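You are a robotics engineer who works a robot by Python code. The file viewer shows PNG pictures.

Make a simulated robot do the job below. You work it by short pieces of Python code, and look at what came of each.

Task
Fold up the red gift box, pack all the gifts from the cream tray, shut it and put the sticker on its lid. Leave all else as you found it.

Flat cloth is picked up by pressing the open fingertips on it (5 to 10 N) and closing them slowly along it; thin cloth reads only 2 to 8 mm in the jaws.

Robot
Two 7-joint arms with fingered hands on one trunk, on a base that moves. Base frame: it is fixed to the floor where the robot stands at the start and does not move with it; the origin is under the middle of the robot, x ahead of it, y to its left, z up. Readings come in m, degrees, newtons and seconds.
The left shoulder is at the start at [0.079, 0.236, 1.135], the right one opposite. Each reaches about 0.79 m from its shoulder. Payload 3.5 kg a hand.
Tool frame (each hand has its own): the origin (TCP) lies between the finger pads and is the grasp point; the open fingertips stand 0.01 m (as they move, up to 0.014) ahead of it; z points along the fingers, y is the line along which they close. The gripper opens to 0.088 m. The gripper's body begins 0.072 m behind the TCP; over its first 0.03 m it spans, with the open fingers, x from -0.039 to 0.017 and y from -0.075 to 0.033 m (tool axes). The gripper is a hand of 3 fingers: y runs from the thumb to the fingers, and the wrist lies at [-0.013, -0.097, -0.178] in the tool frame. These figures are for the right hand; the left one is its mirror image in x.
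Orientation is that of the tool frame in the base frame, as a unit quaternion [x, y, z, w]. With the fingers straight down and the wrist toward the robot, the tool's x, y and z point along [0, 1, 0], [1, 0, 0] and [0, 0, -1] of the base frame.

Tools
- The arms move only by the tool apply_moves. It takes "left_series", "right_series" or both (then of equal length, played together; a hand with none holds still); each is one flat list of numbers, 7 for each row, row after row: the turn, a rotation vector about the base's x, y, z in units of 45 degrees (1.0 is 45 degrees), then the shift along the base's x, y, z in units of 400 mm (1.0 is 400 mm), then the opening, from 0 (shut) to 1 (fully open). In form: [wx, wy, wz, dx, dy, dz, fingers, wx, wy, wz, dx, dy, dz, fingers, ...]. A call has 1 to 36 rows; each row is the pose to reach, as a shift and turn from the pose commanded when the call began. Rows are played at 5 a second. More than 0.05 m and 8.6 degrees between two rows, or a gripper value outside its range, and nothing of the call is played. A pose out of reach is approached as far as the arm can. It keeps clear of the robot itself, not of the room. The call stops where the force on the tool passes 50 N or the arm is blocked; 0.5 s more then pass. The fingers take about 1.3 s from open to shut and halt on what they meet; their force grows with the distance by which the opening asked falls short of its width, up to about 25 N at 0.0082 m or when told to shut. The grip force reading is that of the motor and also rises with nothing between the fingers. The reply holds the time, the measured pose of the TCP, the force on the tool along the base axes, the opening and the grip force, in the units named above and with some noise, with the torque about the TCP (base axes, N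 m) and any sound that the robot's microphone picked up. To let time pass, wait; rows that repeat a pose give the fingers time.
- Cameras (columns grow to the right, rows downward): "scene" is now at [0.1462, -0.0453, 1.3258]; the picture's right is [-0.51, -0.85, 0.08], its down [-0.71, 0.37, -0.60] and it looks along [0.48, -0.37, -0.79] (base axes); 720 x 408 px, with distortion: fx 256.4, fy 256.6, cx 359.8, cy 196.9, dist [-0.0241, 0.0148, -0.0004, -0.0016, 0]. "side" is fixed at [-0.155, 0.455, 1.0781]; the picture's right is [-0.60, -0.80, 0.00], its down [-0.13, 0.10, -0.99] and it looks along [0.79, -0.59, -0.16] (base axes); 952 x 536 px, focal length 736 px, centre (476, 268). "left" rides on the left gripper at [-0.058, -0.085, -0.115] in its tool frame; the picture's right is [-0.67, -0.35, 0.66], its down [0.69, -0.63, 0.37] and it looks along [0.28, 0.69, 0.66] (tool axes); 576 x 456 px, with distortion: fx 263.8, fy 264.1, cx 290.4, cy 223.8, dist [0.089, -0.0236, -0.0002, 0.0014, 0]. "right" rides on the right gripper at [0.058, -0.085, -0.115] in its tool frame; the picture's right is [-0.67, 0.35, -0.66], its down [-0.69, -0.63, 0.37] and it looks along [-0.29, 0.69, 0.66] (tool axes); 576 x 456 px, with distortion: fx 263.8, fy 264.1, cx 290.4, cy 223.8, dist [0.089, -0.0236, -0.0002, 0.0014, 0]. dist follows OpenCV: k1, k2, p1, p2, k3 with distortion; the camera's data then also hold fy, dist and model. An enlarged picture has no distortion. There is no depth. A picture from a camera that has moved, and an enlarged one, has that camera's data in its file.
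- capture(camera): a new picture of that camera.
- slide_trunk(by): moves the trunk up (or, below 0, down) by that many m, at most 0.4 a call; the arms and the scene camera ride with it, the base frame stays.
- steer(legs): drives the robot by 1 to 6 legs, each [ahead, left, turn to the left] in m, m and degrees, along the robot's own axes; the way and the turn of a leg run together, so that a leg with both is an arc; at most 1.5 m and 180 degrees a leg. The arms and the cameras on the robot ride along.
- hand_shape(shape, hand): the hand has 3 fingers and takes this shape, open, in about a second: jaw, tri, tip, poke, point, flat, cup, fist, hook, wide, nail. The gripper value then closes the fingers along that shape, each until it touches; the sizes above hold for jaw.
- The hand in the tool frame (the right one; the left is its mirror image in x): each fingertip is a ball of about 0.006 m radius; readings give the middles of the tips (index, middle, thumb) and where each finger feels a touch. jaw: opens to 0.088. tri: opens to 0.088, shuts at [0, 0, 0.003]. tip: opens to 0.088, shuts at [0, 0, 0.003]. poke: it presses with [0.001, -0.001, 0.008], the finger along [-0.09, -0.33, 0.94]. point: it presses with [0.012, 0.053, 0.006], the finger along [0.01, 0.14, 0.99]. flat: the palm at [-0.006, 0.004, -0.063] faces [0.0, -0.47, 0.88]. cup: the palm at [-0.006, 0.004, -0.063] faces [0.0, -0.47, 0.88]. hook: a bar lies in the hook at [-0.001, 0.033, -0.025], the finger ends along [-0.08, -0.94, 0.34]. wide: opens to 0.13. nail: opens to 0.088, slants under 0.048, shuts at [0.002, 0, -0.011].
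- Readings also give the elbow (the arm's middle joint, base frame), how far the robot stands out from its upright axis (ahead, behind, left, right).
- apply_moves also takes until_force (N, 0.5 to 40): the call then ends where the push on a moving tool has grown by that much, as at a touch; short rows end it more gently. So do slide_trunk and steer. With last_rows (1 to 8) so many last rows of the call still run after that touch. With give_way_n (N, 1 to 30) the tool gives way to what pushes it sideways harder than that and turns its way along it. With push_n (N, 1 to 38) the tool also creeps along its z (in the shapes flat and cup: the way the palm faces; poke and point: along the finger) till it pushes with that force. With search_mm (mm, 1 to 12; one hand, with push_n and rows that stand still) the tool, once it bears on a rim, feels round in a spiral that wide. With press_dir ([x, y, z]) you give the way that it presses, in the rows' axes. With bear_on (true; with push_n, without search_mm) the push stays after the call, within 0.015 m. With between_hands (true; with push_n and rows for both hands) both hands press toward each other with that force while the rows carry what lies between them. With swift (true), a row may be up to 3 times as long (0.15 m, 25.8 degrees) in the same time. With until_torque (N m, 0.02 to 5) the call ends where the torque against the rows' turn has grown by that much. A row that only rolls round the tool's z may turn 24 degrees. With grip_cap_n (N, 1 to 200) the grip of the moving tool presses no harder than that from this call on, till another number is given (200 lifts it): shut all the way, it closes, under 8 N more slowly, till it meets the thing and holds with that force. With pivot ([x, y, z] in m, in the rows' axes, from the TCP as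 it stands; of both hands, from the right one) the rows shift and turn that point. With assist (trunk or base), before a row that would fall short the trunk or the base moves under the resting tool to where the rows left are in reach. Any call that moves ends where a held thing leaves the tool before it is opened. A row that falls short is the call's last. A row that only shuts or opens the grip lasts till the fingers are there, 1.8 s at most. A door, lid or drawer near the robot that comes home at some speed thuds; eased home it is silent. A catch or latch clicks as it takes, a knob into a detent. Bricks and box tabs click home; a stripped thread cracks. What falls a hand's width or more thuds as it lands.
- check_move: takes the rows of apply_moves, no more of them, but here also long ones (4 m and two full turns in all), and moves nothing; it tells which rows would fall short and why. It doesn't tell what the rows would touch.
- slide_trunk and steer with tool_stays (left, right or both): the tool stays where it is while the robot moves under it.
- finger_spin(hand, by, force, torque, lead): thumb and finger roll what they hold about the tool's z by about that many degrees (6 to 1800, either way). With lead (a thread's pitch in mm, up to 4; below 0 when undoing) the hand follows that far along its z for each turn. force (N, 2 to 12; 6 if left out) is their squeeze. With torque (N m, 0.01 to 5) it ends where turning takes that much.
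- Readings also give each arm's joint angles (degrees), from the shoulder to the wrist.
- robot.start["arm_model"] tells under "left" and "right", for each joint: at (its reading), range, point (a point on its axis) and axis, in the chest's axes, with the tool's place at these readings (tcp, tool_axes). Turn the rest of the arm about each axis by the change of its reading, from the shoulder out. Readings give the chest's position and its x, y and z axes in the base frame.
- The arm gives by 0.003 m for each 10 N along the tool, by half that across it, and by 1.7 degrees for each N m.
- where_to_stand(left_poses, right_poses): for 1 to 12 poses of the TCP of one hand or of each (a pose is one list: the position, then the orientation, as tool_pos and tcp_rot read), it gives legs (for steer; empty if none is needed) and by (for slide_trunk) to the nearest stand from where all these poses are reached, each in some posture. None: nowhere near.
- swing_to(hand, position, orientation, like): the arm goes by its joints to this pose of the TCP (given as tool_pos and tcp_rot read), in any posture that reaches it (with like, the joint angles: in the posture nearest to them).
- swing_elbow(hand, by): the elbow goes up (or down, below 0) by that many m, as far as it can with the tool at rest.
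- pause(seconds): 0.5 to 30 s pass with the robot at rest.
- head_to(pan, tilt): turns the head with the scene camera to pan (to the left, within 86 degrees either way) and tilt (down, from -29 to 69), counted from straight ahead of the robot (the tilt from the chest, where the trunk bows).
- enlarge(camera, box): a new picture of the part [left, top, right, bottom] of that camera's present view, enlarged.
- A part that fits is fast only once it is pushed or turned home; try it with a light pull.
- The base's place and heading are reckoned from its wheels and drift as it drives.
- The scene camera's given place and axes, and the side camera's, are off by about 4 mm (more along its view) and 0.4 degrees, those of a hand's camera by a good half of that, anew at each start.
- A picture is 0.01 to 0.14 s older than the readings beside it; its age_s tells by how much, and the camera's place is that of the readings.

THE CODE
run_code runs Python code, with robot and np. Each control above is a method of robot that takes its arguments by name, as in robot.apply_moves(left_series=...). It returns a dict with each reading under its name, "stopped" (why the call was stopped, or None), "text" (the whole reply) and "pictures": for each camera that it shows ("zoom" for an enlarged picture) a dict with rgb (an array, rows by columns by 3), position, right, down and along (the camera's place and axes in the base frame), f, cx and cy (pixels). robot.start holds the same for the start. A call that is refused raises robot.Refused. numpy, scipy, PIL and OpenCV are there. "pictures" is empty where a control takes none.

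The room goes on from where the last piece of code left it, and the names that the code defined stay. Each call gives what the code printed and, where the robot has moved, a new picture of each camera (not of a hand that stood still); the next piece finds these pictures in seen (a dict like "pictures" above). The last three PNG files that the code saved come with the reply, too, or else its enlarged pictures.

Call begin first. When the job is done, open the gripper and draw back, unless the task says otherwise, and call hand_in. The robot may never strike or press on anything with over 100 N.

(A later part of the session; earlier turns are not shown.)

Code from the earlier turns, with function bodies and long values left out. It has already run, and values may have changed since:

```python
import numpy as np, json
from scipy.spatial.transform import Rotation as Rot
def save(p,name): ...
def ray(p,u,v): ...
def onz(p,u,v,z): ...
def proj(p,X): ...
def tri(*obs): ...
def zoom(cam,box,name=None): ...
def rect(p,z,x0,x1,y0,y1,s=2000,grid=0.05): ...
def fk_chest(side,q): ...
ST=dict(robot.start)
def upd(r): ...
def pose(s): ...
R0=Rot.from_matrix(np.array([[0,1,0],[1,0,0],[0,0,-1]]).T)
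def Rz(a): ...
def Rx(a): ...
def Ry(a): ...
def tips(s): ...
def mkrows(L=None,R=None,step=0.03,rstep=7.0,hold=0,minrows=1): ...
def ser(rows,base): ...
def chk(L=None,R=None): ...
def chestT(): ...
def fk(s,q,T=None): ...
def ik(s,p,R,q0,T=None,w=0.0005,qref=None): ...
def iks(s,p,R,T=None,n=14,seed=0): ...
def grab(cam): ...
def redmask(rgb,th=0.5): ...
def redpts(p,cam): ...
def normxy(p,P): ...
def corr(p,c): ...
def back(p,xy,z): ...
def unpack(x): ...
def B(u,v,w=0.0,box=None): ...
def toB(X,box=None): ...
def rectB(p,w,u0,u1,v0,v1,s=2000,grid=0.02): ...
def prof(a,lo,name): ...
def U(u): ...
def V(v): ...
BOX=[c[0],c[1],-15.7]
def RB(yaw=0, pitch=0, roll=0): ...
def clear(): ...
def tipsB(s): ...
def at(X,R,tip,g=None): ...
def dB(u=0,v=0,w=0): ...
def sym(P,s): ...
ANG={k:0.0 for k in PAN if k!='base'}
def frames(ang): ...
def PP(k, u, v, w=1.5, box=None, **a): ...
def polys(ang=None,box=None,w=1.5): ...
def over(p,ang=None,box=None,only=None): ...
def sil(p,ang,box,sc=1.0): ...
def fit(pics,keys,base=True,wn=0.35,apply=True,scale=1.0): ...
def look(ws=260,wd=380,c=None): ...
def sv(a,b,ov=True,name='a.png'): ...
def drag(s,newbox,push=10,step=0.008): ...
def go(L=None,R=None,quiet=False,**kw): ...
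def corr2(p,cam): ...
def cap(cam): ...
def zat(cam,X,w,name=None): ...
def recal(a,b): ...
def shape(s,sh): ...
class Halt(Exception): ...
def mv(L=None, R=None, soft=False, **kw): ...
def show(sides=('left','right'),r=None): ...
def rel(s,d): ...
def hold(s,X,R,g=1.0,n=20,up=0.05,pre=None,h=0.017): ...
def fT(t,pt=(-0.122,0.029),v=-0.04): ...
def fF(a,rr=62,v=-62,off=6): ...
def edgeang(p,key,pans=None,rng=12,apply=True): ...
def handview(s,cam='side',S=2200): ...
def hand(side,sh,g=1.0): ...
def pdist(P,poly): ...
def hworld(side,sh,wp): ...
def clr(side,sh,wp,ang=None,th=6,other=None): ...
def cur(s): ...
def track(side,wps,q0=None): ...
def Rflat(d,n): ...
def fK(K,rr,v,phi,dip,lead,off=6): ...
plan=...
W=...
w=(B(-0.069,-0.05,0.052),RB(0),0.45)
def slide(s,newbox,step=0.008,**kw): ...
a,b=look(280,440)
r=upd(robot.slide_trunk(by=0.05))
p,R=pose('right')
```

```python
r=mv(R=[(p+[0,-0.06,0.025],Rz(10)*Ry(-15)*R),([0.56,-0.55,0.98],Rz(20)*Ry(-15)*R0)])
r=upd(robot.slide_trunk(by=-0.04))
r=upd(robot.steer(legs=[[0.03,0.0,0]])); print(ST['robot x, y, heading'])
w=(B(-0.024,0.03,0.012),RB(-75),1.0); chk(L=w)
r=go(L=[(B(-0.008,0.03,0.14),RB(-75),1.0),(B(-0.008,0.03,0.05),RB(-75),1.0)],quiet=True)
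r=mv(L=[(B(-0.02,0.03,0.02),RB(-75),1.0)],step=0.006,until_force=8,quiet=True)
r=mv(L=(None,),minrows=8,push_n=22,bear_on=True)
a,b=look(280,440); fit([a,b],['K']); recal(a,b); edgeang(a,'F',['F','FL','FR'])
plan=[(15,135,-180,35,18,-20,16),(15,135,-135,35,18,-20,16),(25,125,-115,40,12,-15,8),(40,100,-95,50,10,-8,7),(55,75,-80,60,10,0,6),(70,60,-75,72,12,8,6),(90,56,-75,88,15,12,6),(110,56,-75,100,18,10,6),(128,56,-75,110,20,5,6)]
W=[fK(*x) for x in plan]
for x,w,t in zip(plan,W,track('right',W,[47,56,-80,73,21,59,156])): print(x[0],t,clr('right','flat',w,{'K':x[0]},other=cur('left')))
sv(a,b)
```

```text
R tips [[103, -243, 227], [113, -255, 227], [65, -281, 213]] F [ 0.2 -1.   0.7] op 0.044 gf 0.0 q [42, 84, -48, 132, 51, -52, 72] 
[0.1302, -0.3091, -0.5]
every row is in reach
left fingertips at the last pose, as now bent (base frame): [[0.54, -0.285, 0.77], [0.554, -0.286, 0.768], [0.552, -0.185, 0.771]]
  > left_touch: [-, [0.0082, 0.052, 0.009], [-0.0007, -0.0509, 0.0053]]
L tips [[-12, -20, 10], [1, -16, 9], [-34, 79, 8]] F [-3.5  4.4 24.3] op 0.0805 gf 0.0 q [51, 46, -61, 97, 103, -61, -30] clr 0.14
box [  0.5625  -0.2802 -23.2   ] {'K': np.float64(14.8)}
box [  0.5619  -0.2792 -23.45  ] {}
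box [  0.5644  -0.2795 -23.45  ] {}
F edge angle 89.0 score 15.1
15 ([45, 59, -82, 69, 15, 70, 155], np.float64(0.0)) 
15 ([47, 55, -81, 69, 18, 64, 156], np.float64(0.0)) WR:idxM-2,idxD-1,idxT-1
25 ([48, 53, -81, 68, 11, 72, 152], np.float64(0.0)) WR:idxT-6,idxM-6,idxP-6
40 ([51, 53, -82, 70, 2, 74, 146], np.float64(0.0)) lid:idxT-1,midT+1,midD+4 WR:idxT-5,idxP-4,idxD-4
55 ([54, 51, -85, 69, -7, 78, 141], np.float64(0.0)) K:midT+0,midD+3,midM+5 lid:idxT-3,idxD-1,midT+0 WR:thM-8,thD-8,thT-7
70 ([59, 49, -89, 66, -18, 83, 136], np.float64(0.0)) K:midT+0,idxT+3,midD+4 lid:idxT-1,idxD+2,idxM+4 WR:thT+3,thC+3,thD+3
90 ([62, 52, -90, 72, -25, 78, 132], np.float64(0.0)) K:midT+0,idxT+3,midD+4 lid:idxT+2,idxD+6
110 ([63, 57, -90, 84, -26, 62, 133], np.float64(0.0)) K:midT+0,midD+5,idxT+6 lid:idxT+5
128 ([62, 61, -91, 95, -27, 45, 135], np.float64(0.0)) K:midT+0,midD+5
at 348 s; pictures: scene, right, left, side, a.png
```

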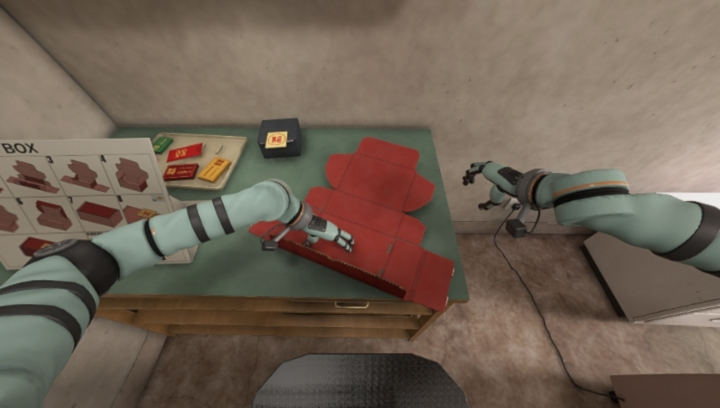

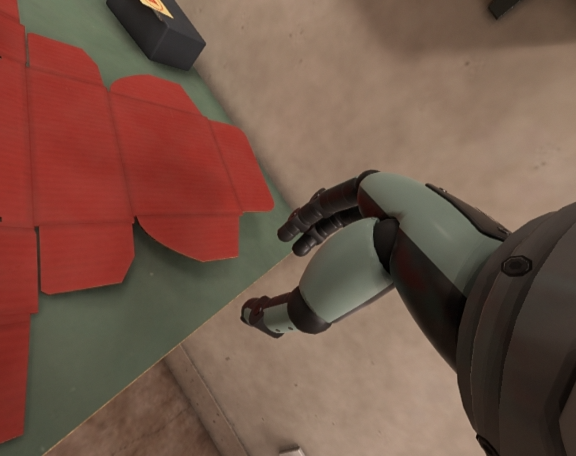

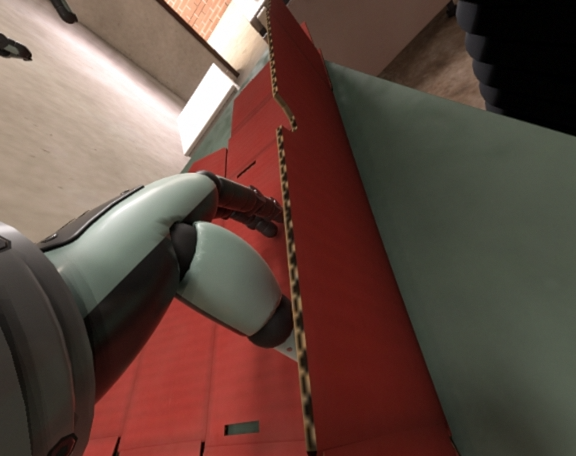

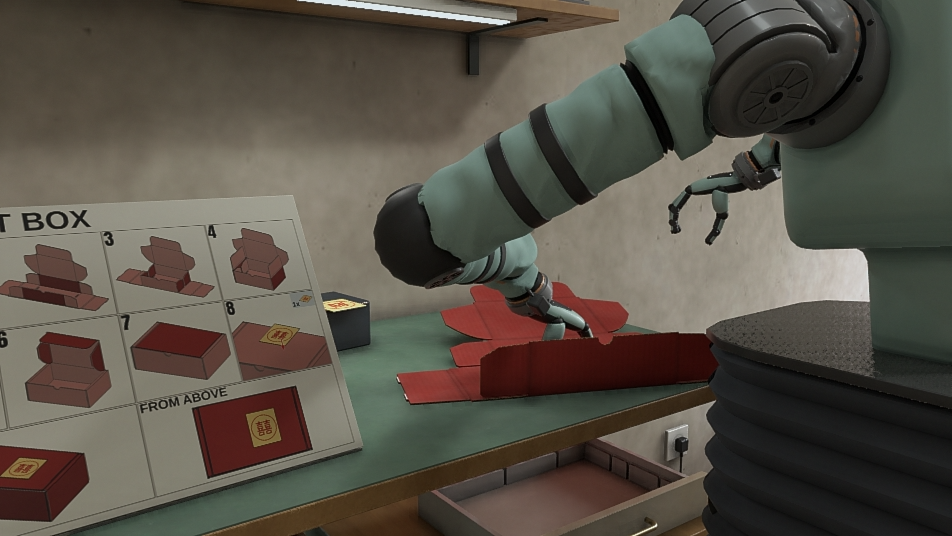

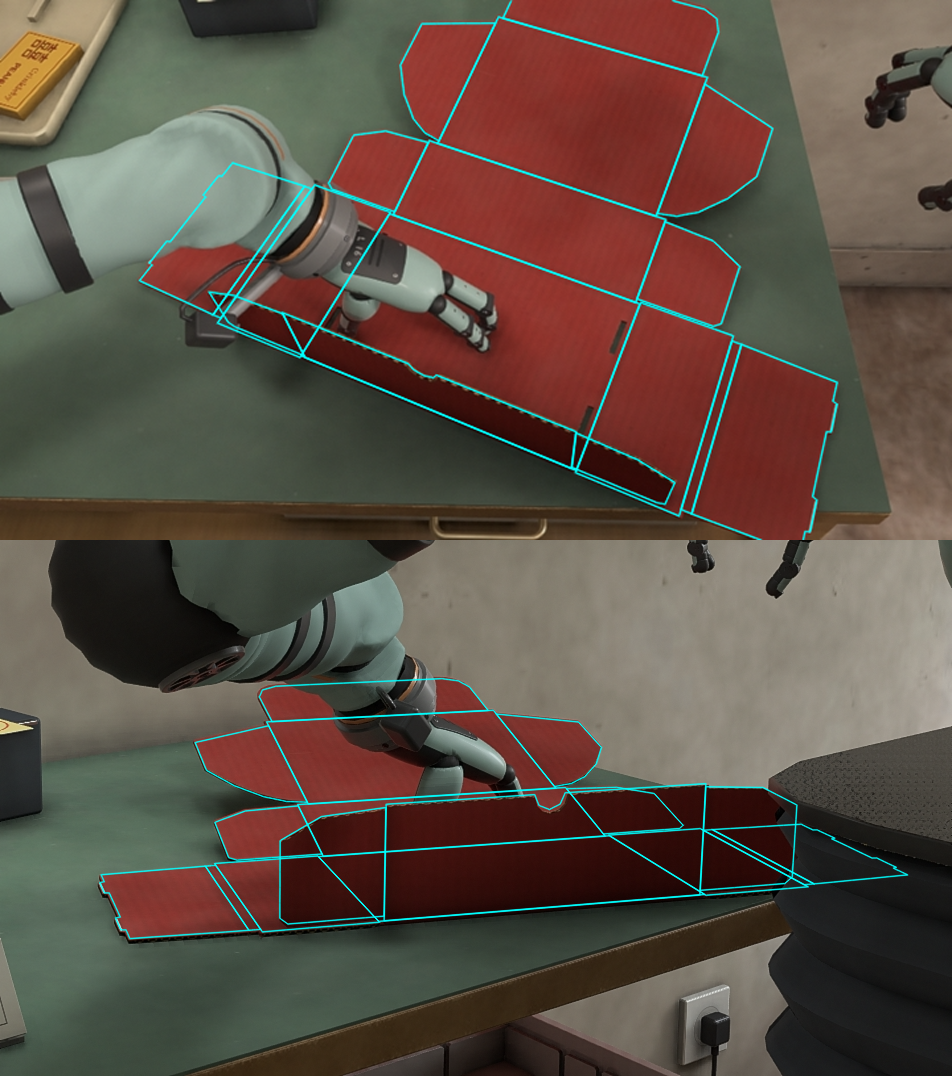

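```python
shape('right','flat')
w0=W[0]; pre=(w0[0]+dB(0,-0.06,0.14),w0[1],1.0)
r=upd(robot.swing_to(hand='right',position=list(pre[0]),orientation=list(pre[1].as_quat()),like=[55,65,-82,80,15,70,155])); show(['right'],r)
r=go(R=[(w0[0]+dB(0,-0.02,0.03),w0[1],1.0)],quiet=True)
r=mv(R=w0,step=0.008,until_force=4,hold=1)
r=mv(R=W[1],step=0.008,until_force=4,hold=1)
a=zat('scene',B(0.12,-0.13,0.04),200,'a.png')
```

```text
Traceback (most recent call last):
  File "code47", line 4, in <module>
    r=upd(robot.swing_to(hand='right',position=list(pre[0]),orientation=list(pre[1].as_quat()),like=[55,65,-82,80,15,70,155])); show(['right'],r)
          ~~~~~~~~~~~~~~^^^^^^^^^^^^^^^^^^^^^^^^^^^^^^^^^^^^^^^^^^^^^^^^^^^^^^^^^^^^^^^^^^^^^^^^^^^^^^^^^^^^^^^^^^^^^^^^^^^^^
Refused: it found no way there; nothing moved
at 351 s; pictures: scene, right, side
```

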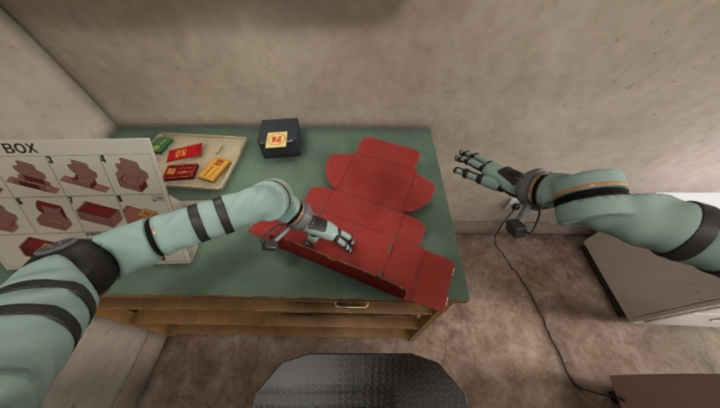

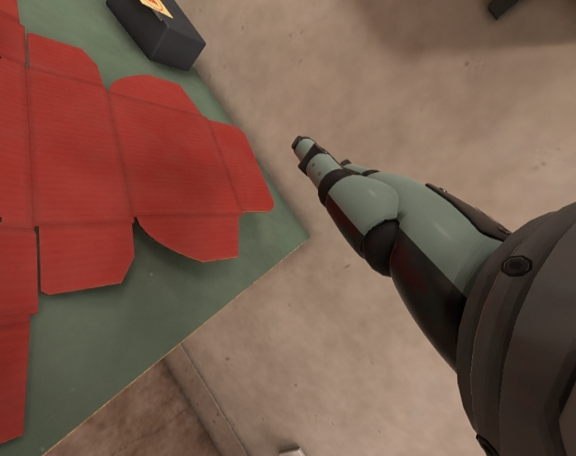

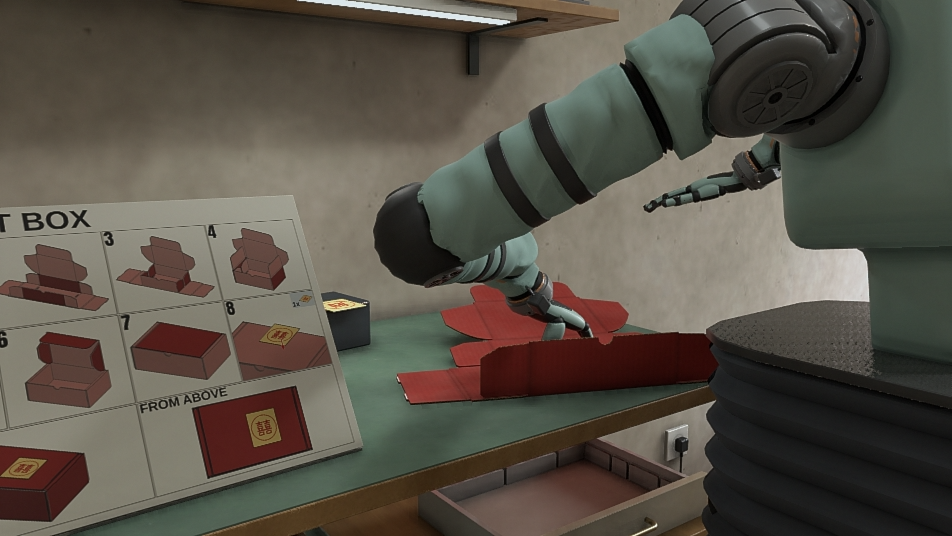

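```python
def jpath(s,q1,n=8,q0=None):
    q0=np.array(ST[s+'_joint angles'] if q0 is None else q0,float); out=[]
    for f in np.linspace(0,1,n+1)[1:]:
        q=q0+(np.array(q1)-q0)*f; p,R,pts=fk(s,q); out.append((q,p,Rot.from_matrix(R),pts[3]))
    return out
q1,e=ik('right',pre[0],pre[1],np.array([55,65,-82,80,15,70,155.]),w=0.003); print(q1.round(),e,pre[0])
for q,p,R,el in jpath('right',q1): print(q.round(),p.round(2),el.round(2),clr('right','flat',(p,R,1.0),th=30))
```

```text
[ 53.  85. -84.  94.  20.  67. 161.] 0.00012029727021525042 [ 0.5985 -0.6001  0.9892]
[ 36.  82. -41. 129.  50. -42.  80.] [ 0.6  -0.53  0.94] [ 0.28 -0.83  1.11] 
[ 38.  82. -47. 124.  46. -26.  91.] [ 0.61 -0.52  0.94] [ 0.29 -0.83  1.12] 
[ 41.  83. -53. 119.  42. -11. 103.] [ 0.61 -0.51  0.94] [ 0.29 -0.83  1.12] 
[ 43.  83. -59. 114.  37.   5. 115.] [ 0.62 -0.51  0.95] [ 0.29 -0.83  1.13] 
[ 46.  84. -66. 109.  33.  20. 126.] [ 0.62 -0.53  0.96] [ 0.3  -0.83  1.13] 
[ 48.  84. -72. 104.  29.  36. 138.] [ 0.61 -0.55  0.97] [ 0.3  -0.83  1.13] 
[ 50.  85. -78.  99.  24.  51. 150.] [ 0.61 -0.57  0.98] [ 0.3  -0.83  1.14] 
[ 53.  85. -84.  94.  20.  67. 161.] [ 0.6  -0.6   0.99] [ 0.3  -0.83  1.14]
at 351 s; pictures: none, as the robot has not moved
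```

```python
def jgo(s,q1,n=3):
    for q,p,R,el in jpath(s,q1,n):
        try: r=upd(robot.swing_to(hand=s,position=[float(x) for x in p],orientation=[float(x) for x in R.as_quat()],like=[float(x) for x in q]))
        except robot.Refused as e: print('refused',q.round(),e); raise
        print(q.round(),'->',np.round(ST[s+'_joint angles']))
        if r.get('stopped'): show([s],r); raise Halt()
jgo('right',q1,3)
chk(R=[(w0[0]+dB(0,-0.02,0.03),w0[1],1.0)]+W)
```

```text
[ 40.  83. -51. 120.  43. -16.  99.] -> [ 39.  82. -49. 121.  45. -17.  98.]
[ 46.  84. -68. 107.  32.  26. 130.] -> [ 47.  85. -68. 109.  34.  25. 129.]
[ 53.  85. -84.  94.  20.  67. 161.] -> [ 53.  86. -85.  95.  21.  66. 161.]
every row is in reach
right fingertips at the last pose, as now bent (base frame): [[0.564, -0.363, 0.83], [0.565, -0.362, 0.809], [0.548, -0.387, 0.865]]
at 357 s; pictures: scene, right, side
```

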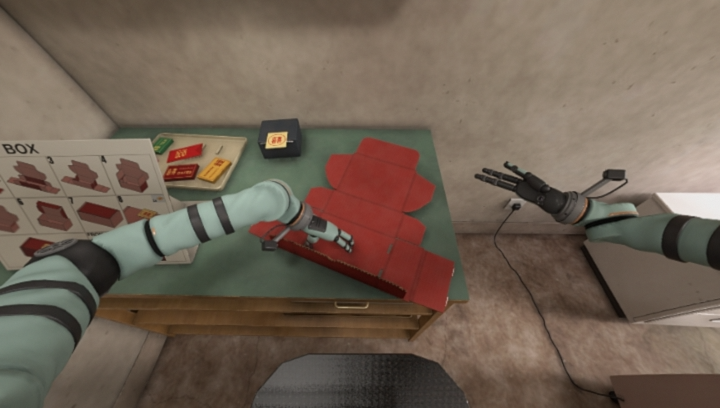

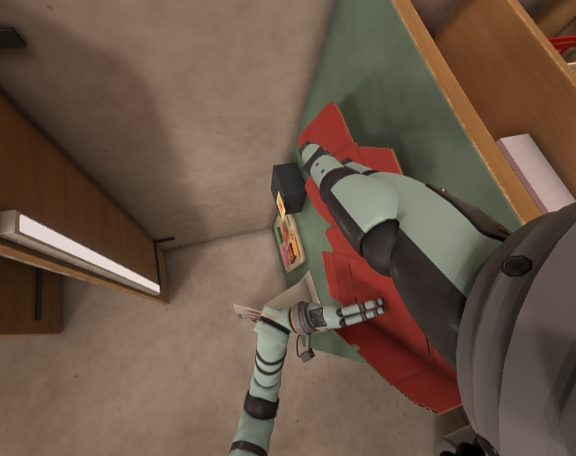

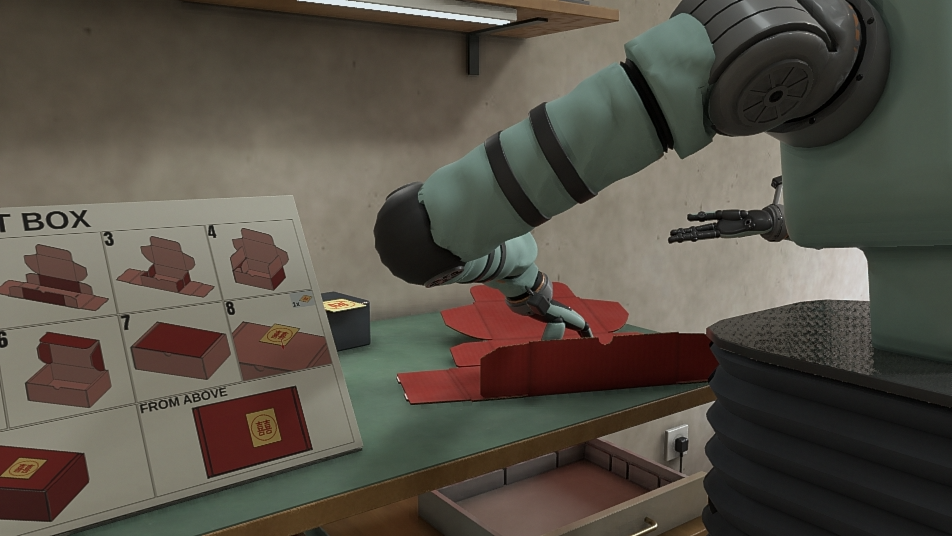

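```python
r=go(R=[(w0[0]+dB(0,-0.02,0.03),w0[1],1.0)],quiet=True)
r=mv(R=w0,step=0.008,until_force=4,hold=1)
r=mv(R=W[1],step=0.008,until_force=5,hold=1)
r=mv(R=W[2:4],step=0.008,rstep=3,until_force=9,hold=2)
a0=zat('scene',B(0.1,-0.05,0.08),260)
r=mv(R=W[4:6],step=0.008,rstep=3,until_force=10,hold=2)
r=mv(R=W[6],step=0.008,rstep=3,until_force=10,hold=2)
ANG['K']=90; a,b=look(300,480,B(0.05,0,0.12)); fit([a,b],['K','lid','WR']); sv(a,b); save(a0,'b.png')
```

```text
R tips [[217, -192, 34], [202, -181, 23], [223, -230, 59]] F [0.2 0.3 0.7] op 0.0805 gf 0.1 q [46, 60, -85, 71, 18, 70, 153] 
R tips [[219, -145, 33], [204, -133, 23], [226, -182, 59]] F [ 0.8  0.2 -0.3] op 0.0805 gf 0.0 q [49, 56, -84, 71, 21, 64, 154] 
  > right_touch: [[0.011, 0.0406, -0.0489], -, [0.0238, 0.0301, -0.0559]]
R tips [[163, -106, 73], [150, -98, 59], [172, -142, 101]] F [ 4.1 -3.7  0.5] op 0.0 gf 0.0 q [53, 54, -87, 72, 7, 74, 143] 
STOPPED: stopped in row 4 (right hand): the force on the tool changed by as much as was asked; the commanded 
  > right_touch: [[0.0106, 0.0356, -0.0521], -, [0.0332, 0.0498, -0.0434]]
R tips [[148, -98, 74], [141, -92, 58], [160, -134, 101]] F [ 3.1 -1.5 -1. ] op 0.0807 gf 0.1 q [55, 54, -88, 72, 2, 74, 140] 
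Traceback (most recent call last):
  File "code50", line 7, in <module>
    r=mv(R=W[4:6],step=0.008,rstep=3,until_force=10,hold=2)
  File "code29", line 9, in mv
    raise Halt(r.get('stopped') or 'out of reach')
Halt: stopped in row 4 (right hand): the force on the tool changed by as much as was asked; the commanded pose now lies on the row's line, as far along as the tool got
at 372 s; pictures: scene, right, side, 383_zoom.png
```

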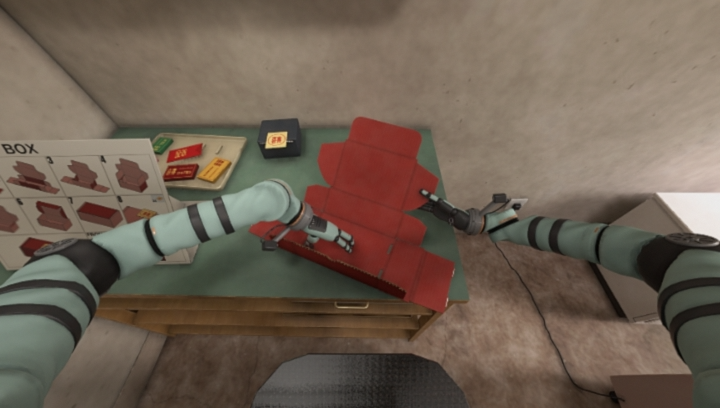

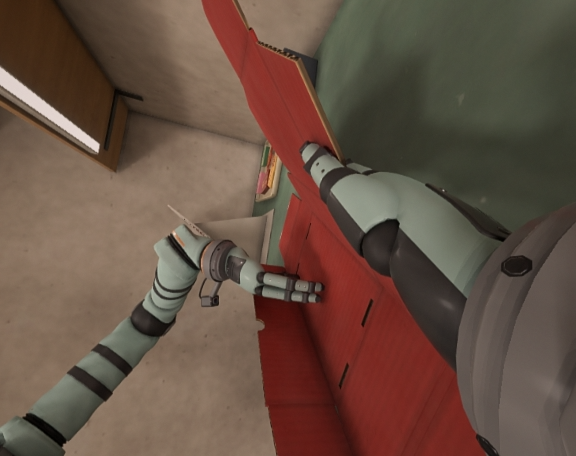

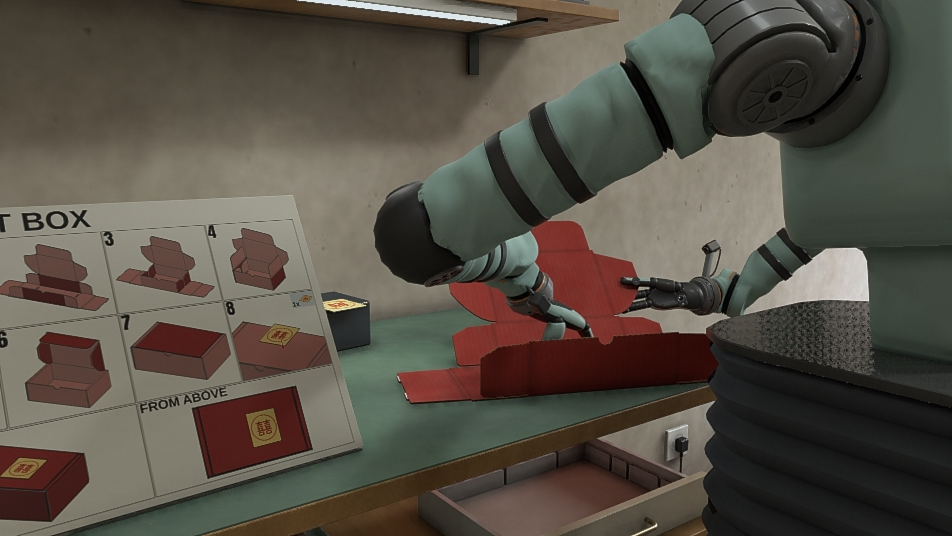

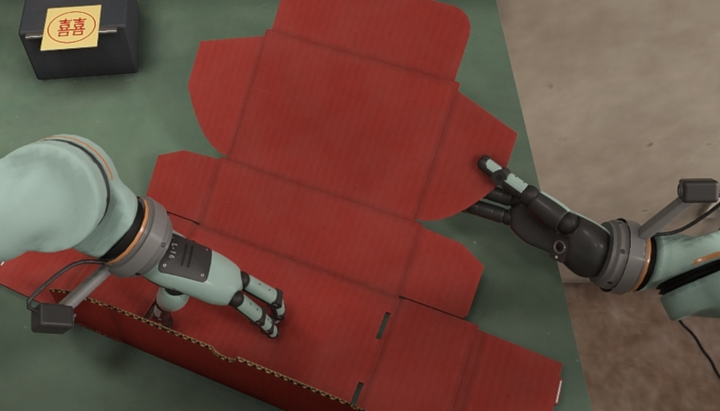

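```python
plan1=[(40,105,-108,55,12,-10,7),(42,122,-122,62,14,-12,7),(55,125,-122,75,14,-8,7),(70,125,-122,88,14,-2,7),(85,125,-122,100,14,4,7)]
W1=[fK(*x) for x in plan1]
for x,w,t in zip(plan1,W1,track('right',W1)): print(x[0],t,clr('right','flat',w,{'K':x[0]},other=cur('left')))
r=mv(R=W1[:2],step=0.006,rstep=3,until_force=10,hold=2)
r=mv(R=W1[2:4],step=0.008,rstep=3,until_force=8,hold=2)
r=mv(R=W1[4],step=0.008,rstep=3,until_force=8,hold=2)
ANG['K']=75; a,b=look(300,480,B(0.05,0,0.12)); fit([a,b],['K','lid','WR']); sv(a,b)
```

```text
40 ([54, 57, -87, 75, 6, 70, 142], np.float64(0.0)) WR:idxT-7,idxP-7,idxD-6
42 ([56, 62, -87, 80, 5, 65, 140], np.float64(0.0)) WR:idxM-7,idxP-7,idxD-7
55 ([60, 66, -88, 85, -2, 63, 136], np.float64(0.0)) WR:idxM-8,idxD-7,idxP-7
70 ([63, 69, -90, 89, -11, 63, 132], np.float64(0.0)) WR:idxT-6,idxD-5,idxM-4
85 ([66, 70, -91, 93, -19, 63, 128], np.float64(0.0)) WR:thT-6,idxT-4,idxD-1
STOPPED: stopped in row 3 (right hand): the force on the tool changed by as much as was asked; the commanded 
  > right_touch: [[0.0115, 0.0369, -0.0527], -, [0.0306, 0.0505, -0.0431]]
R tips [[155, -104, 74], [146, -98, 57], [164, -138, 100]] F [-1.   1.4 -4.5] op 0.0807 gf 0.0 q [54, 56, -88, 74, 4, 72, 142] 
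Traceback (most recent call last):
  File "code51", line 5, in <module>
    r=mv(R=W1[:2],step=0.006,rstep=3,until_force=10,hold=2)
  File "code29", line 9, in mv
    raise Halt(r.get('stopped') or 'out of reach')
Halt: stopped in row 3 (right hand): the force on the tool changed by as much as was asked; the commanded pose now lies on the row's line, as far along as the tool got
at 375 s; pictures: scene, right, side
```

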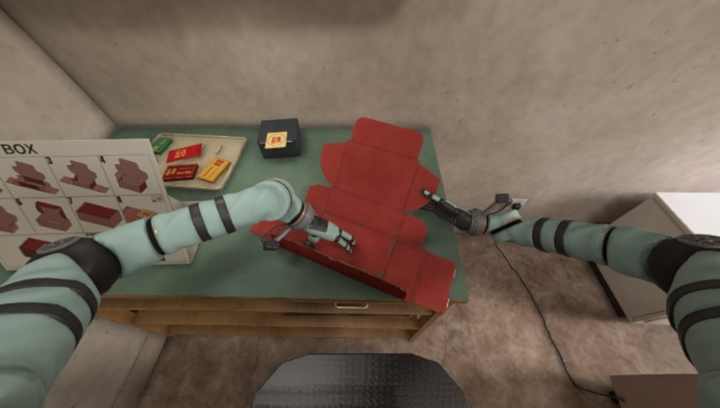

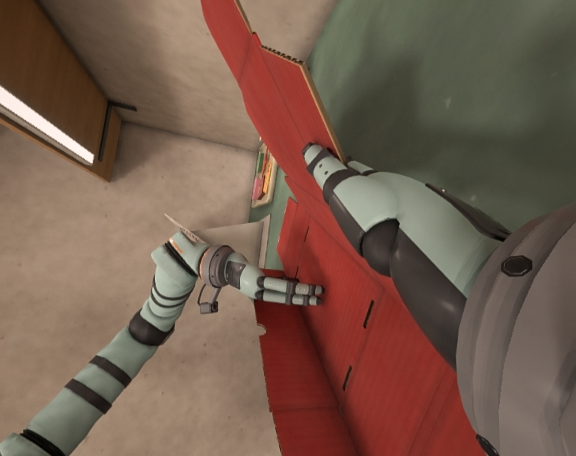

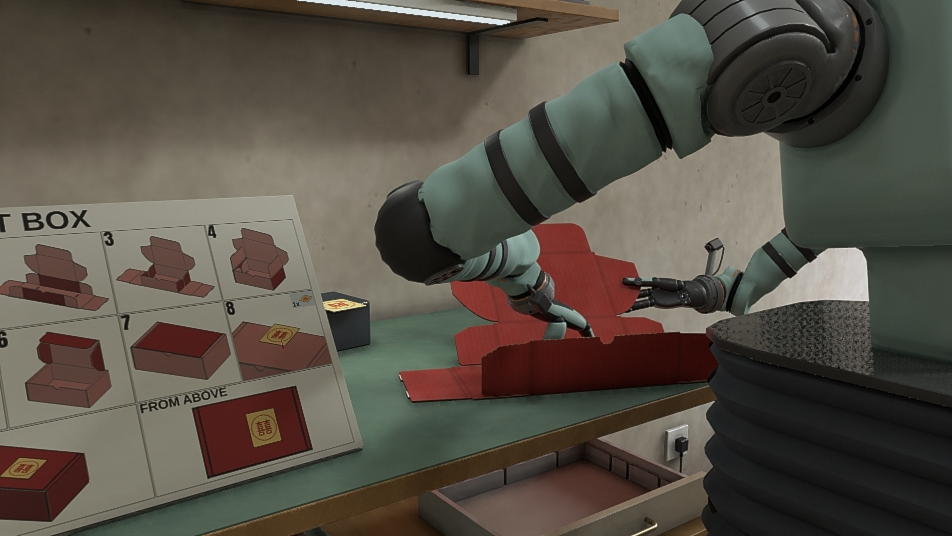

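```python
p,R=pose('right'); c=p+R.apply([0.010,0.04,-0.055]); d=R.apply([0,0.882,0.471])
def rot_about(p,R,c,ax,deg):
    Q=Rot.from_rotvec(np.array(ax)/np.linalg.norm(ax)*np.radians(deg)); return (c+Q.apply(p-c),Q*R,None)
w=rot_about(p,R,c,d,-22)
print('thumb moves',Rz(-BOX[2]).apply(w[0]+w[1].apply([0.034,0.047,-0.04])-(p+R.apply([0.034,0.047,-0.04]))))
r=mv(R=w,rstep=3,until_force=10,hold=3)
show(['left'])
ANG['K']=38; a,b=look(300,480,B(0.05,0,0.08)); fit([a,b],['K','lid','WR']); sv(a,b)
```

```text
thumb moves [-0.0098  0.0012  0.    ]
  > right_touch: [[0.0121, 0.0638, -0.0241], -, [0.0249, 0.0335, -0.0548]]
R tips [[151, -106, 72], [151, -101, 52], [154, -140, 102]] F [ 2.5  0.3 -0.6] op 0.0 gf 0.1 q [56, 56, -87, 73, -4, 68, 130] 
L tips [[-12, -16, 10], [2, -13, 9], [-40, 76, 9]] F [ 0.2 -3.4 21.2] op 0.0755 gf 0.1 q [51, 46, -61, 97, 103, -61, -30] clr 0.14
box [  0.5614  -0.2838 -23.95  ] {'K': np.float64(43.0), 'lid': np.float64(4.5), 'WR': np.float64(4.2)}
at 380 s; pictures: scene, right, side, a.png
```

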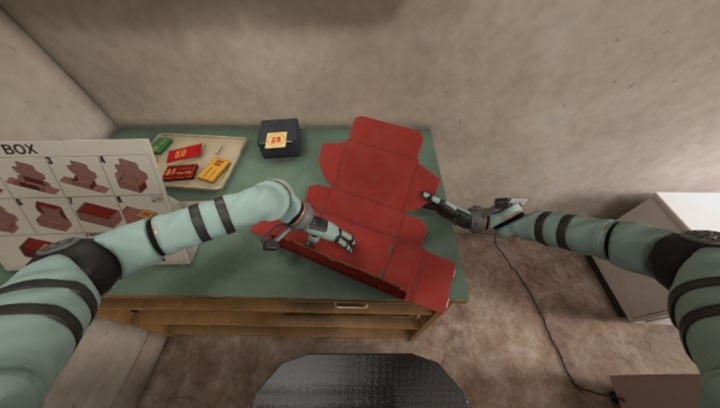

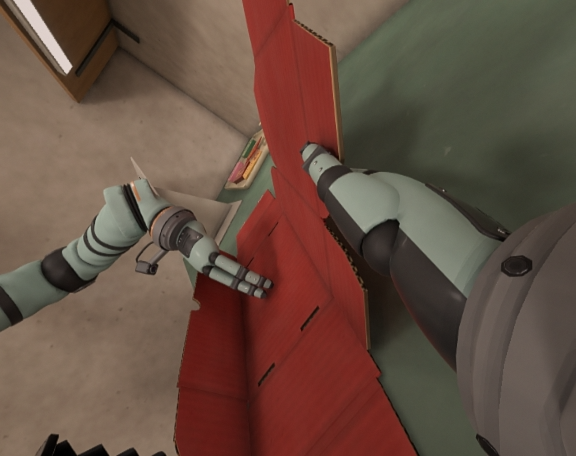

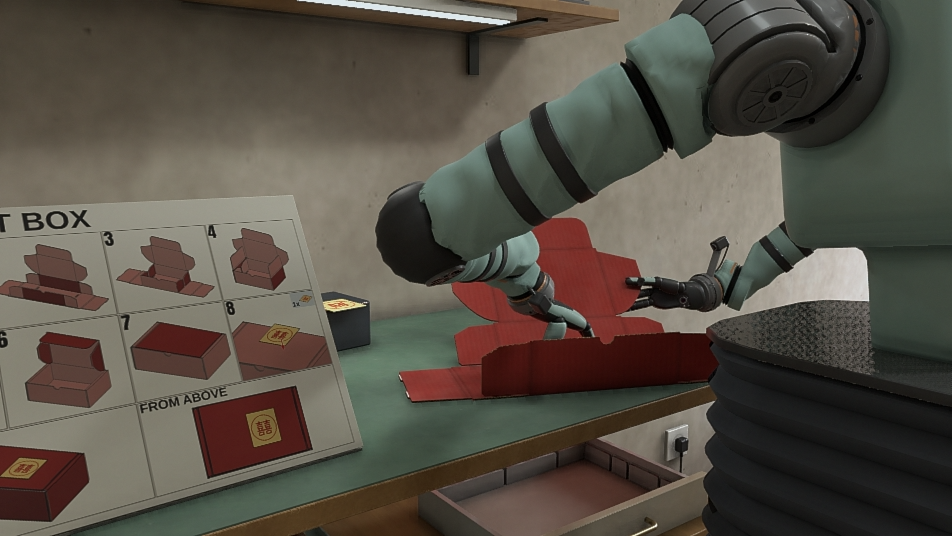

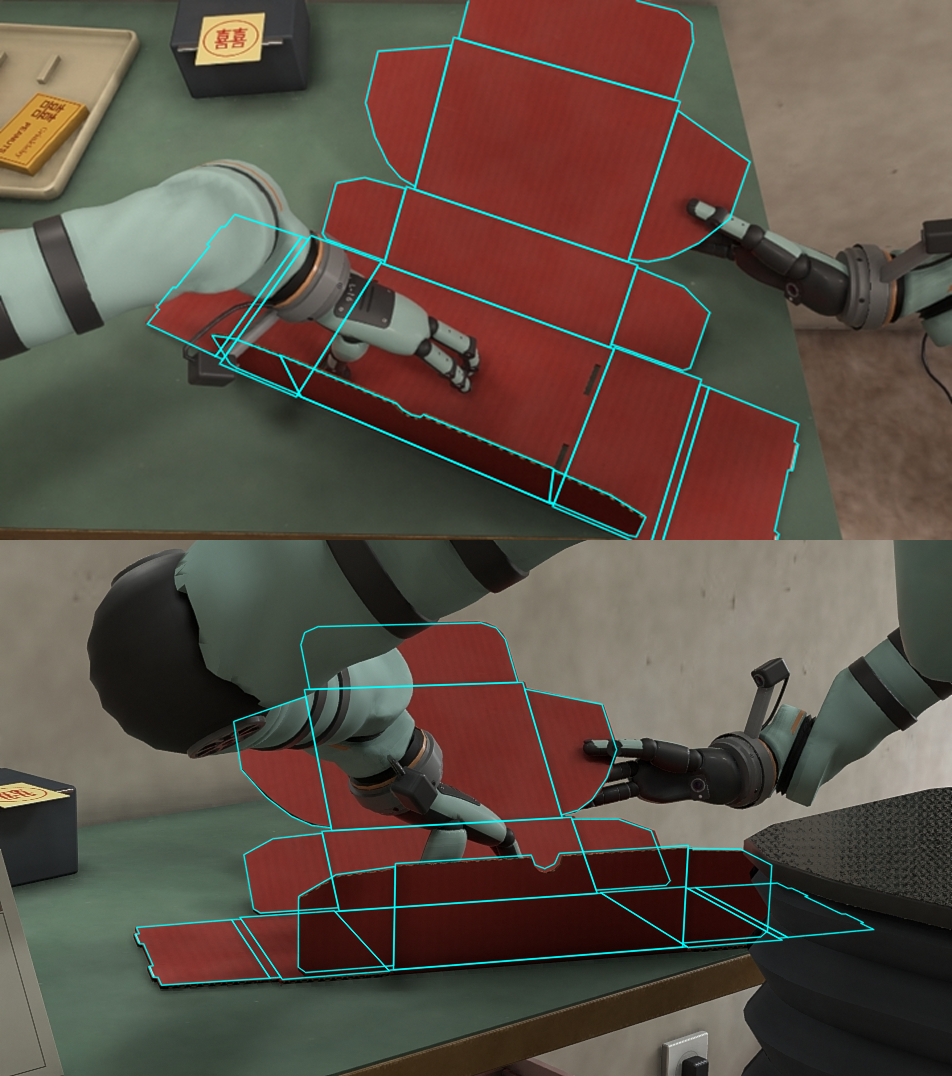

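```python
p,R=pose('right'); d=R.apply([0,0.882,0.471])
r=mv(R=(p-d*0.015,R),step=0.003,until_force=8,hold=2)
p,R=pose('right'); c=B(0.069,0,0.0015); ax=dB(0,-1,0)
WW=[]
for dg in (10,20,30,38,45):
    w=rot_about(p,R,c,ax,dg); tipw=w[0]+w[1].apply([0.01,0.07,-0.03])
    w=rot_about(w[0],w[1],tipw,dB(0,1,0),dg*0.1); WW.append(w)
for dg,w,t in zip((10,20,30,38,45),WW,track('right',WW)): print(dg,t,clr('right','flat',w,{'K':43+dg},other=cur('left')))
r=mv(R=WW[:3],step=0.008,rstep=3,until_force=8,hold=2)
r=mv(R=WW[3:],step=0.008,rstep=3,until_force=8,hold=2)
ANG['K']=83; a,b=look(300,480,B(0.05,0,0.12)); fit([a,b],['K','lid','WR']); sv(a,b)
```

```text
> right_touch: [[0.0118, 0.0779, -0.0181], -, -]
R tips [[152, -115, 75], [149, -110, 56], [154, -148, 105]] F [ 1.4  0.8 -2. ] op 0.0807 gf 0.0 q [55, 58, -87, 74, -5, 69, 129] 
10 ([54, 61, -85, 81, -5, 62, 124], np.float64(0.0)) WR:idxT-2,idxD-1,idxM+0
20 ([53, 65, -83, 89, -4, 53, 119], np.float64(0.0)) WR:idxT-2,idxD-1,idxM+0
30 ([50, 67, -80, 95, -4, 45, 114], np.float64(0.0)) WR:idxT-2,idxD-1,idxM+0
38 ([47, 68, -78, 100, -4, 39, 109], np.float64(0.0)) WR:idxT-2,idxD-1,idxM+0
45 ([45, 69, -75, 104, -4, 34, 105], np.float64(0.0)) WR:idxT-2,idxD-1,idxM+0
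  > right_touch: [[0.012, 0.0785, -0.0177], -, -]
R tips [[104, -115, 108], [110, -110, 88], [91, -149, 136]] F [ 1.6 -0.5 -1. ] op 0.0 gf 0.1 q [50, 67, -80, 96, -3, 44, 114] 
  > right_touch: [[0.012, 0.0788, -0.0166], -, -]
R tips [[73, -116, 113], [84, -111, 96], [55, -151, 138]] F [ 2.  -0.1 -1.2] op 0.0 gf 0.0 q [45, 70, -76, 105, -3, 33, 104] 
box [  0.5594  -0.2838 -23.95  ] {'K': np.float64(83.5), 'lid': np.float64(9.5), 'WR': np.float64(10.0)}
at 389 s; pictures: scene, right, side, a.png
```

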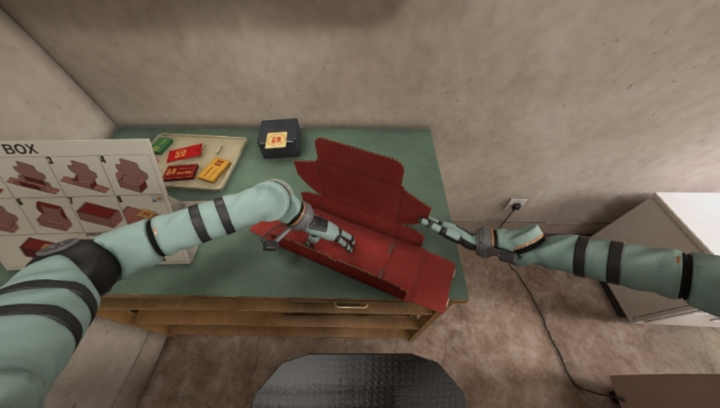

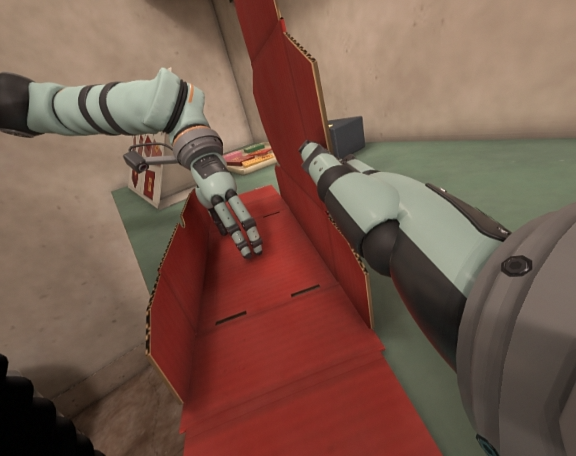

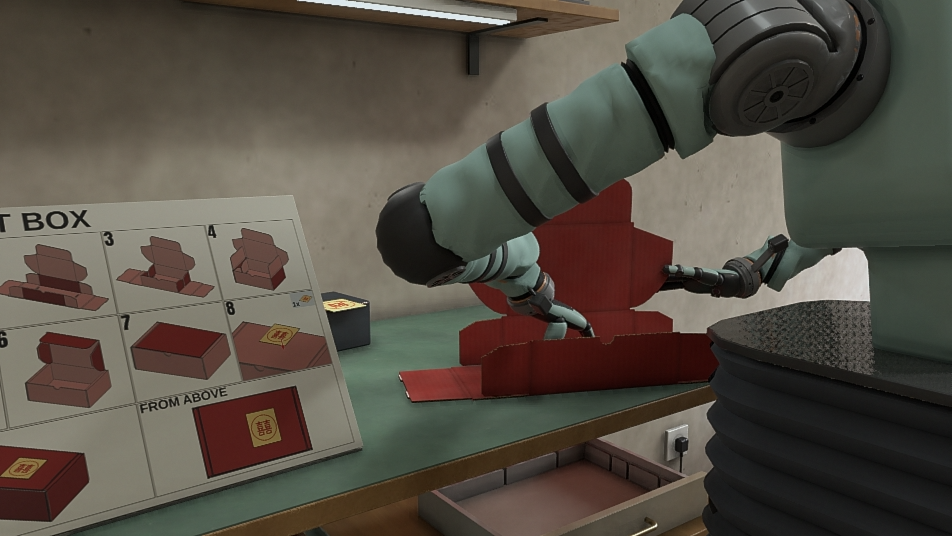

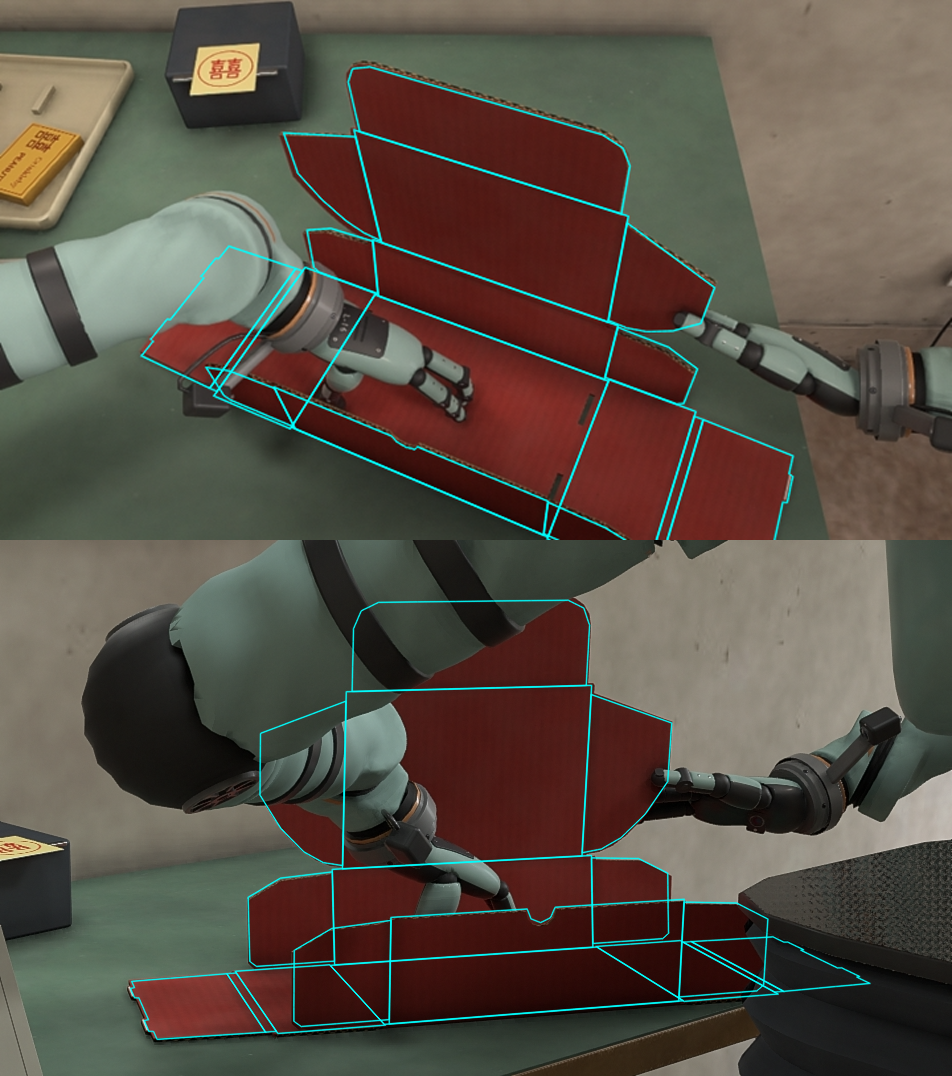

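```python
p,R=pose('right'); c=B(0.069,0,0.0015); ax=dB(0,-1,0)
WB=[rot_about(p,R,c,ax,-dg) for dg in (10,20,30,37)]
r=mv(R=WB,step=0.008,rstep=3,until_force=8,hold=2)
p,R=pose('right'); d=R.apply([0,0.882,0.471])
r=mv(R=(p+dB(0,-0.075,0.005),R),step=0.006,until_force=6,hold=2)
ANG.update(K=48,lid=2,WR=2); a,b=look(300,480,B(0.05,0,0.12)); fit([a,b],['K','lid','WR']); sv(a,b)
K0=ANG['K']
plan2=[(K0,58,-190,K0-5,8,8,14),(K0,58,-80,K0-5,8,8,12),(K0+5,58,-80,K0,8,9,6),(70,57,-80,62,10,10,6),(90,56,-80,80,12,10,6),(110,56,-80,96,14,8,6),(128,56,-80,108,16,4,6)]
W2=[fK(*x) for x in plan2]
for x,w,t in zip(plan2,W2,track('right',W2)): print(x[0],t,clr('right','flat',w,{'K':x[0]},other=cur('left')))
```

```text
R tips [[139, -114, 87], [138, -108, 67], [140, -148, 118]] F [-0.1 -0.5 -0.3] op 0.0804 gf 0.1 q [55, 61, -86, 80, -4, 64, 127] 
R tips [[139, -188, 92], [138, -181, 72], [140, -222, 122]] F [-0.2  0.  -0.1] op 0.0804 gf 0.1 q [51, 69, -86, 82, -7, 74, 122] 
box [  0.5619  -0.2838 -23.95  ] {'K': np.float64(55.5), 'lid': np.float64(-0.5), 'WR': np.float64(3.8)}
55.5 ([51, 53, -92, 53, -20, 114, 132], np.float64(0.001)) 
55.5 ([56, 42, -91, 51, -12, 100, 141], np.float64(0.0)) K:midT+6
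60.5 ([57, 44, -91, 56, -14, 97, 139], np.float64(0.0)) K:midT+0,idxT+3,midD+4 lid:idxT+2,idxD+4 WR:idxD+6
70 ([58, 47, -91, 61, -15, 92, 138], np.float64(0.0)) K:midT+0,midD+4,idxT+4 lid:idxT+3,idxD+6
90 ([60, 53, -90, 72, -19, 79, 131], np.float64(0.0)) K:midT+0,midD+4,idxT+5 lid:idxT+4
110 ([60, 58, -89, 84, -21, 63, 128], np.float64(0.0)) K:midT+0,midD+4 lid:idxT+6
128 ([59, 61, -89, 94, -22, 47, 127], np.float64(0.0)) K:midT+0,midD+4
at 400 s; pictures: scene, right, side, a.png
```

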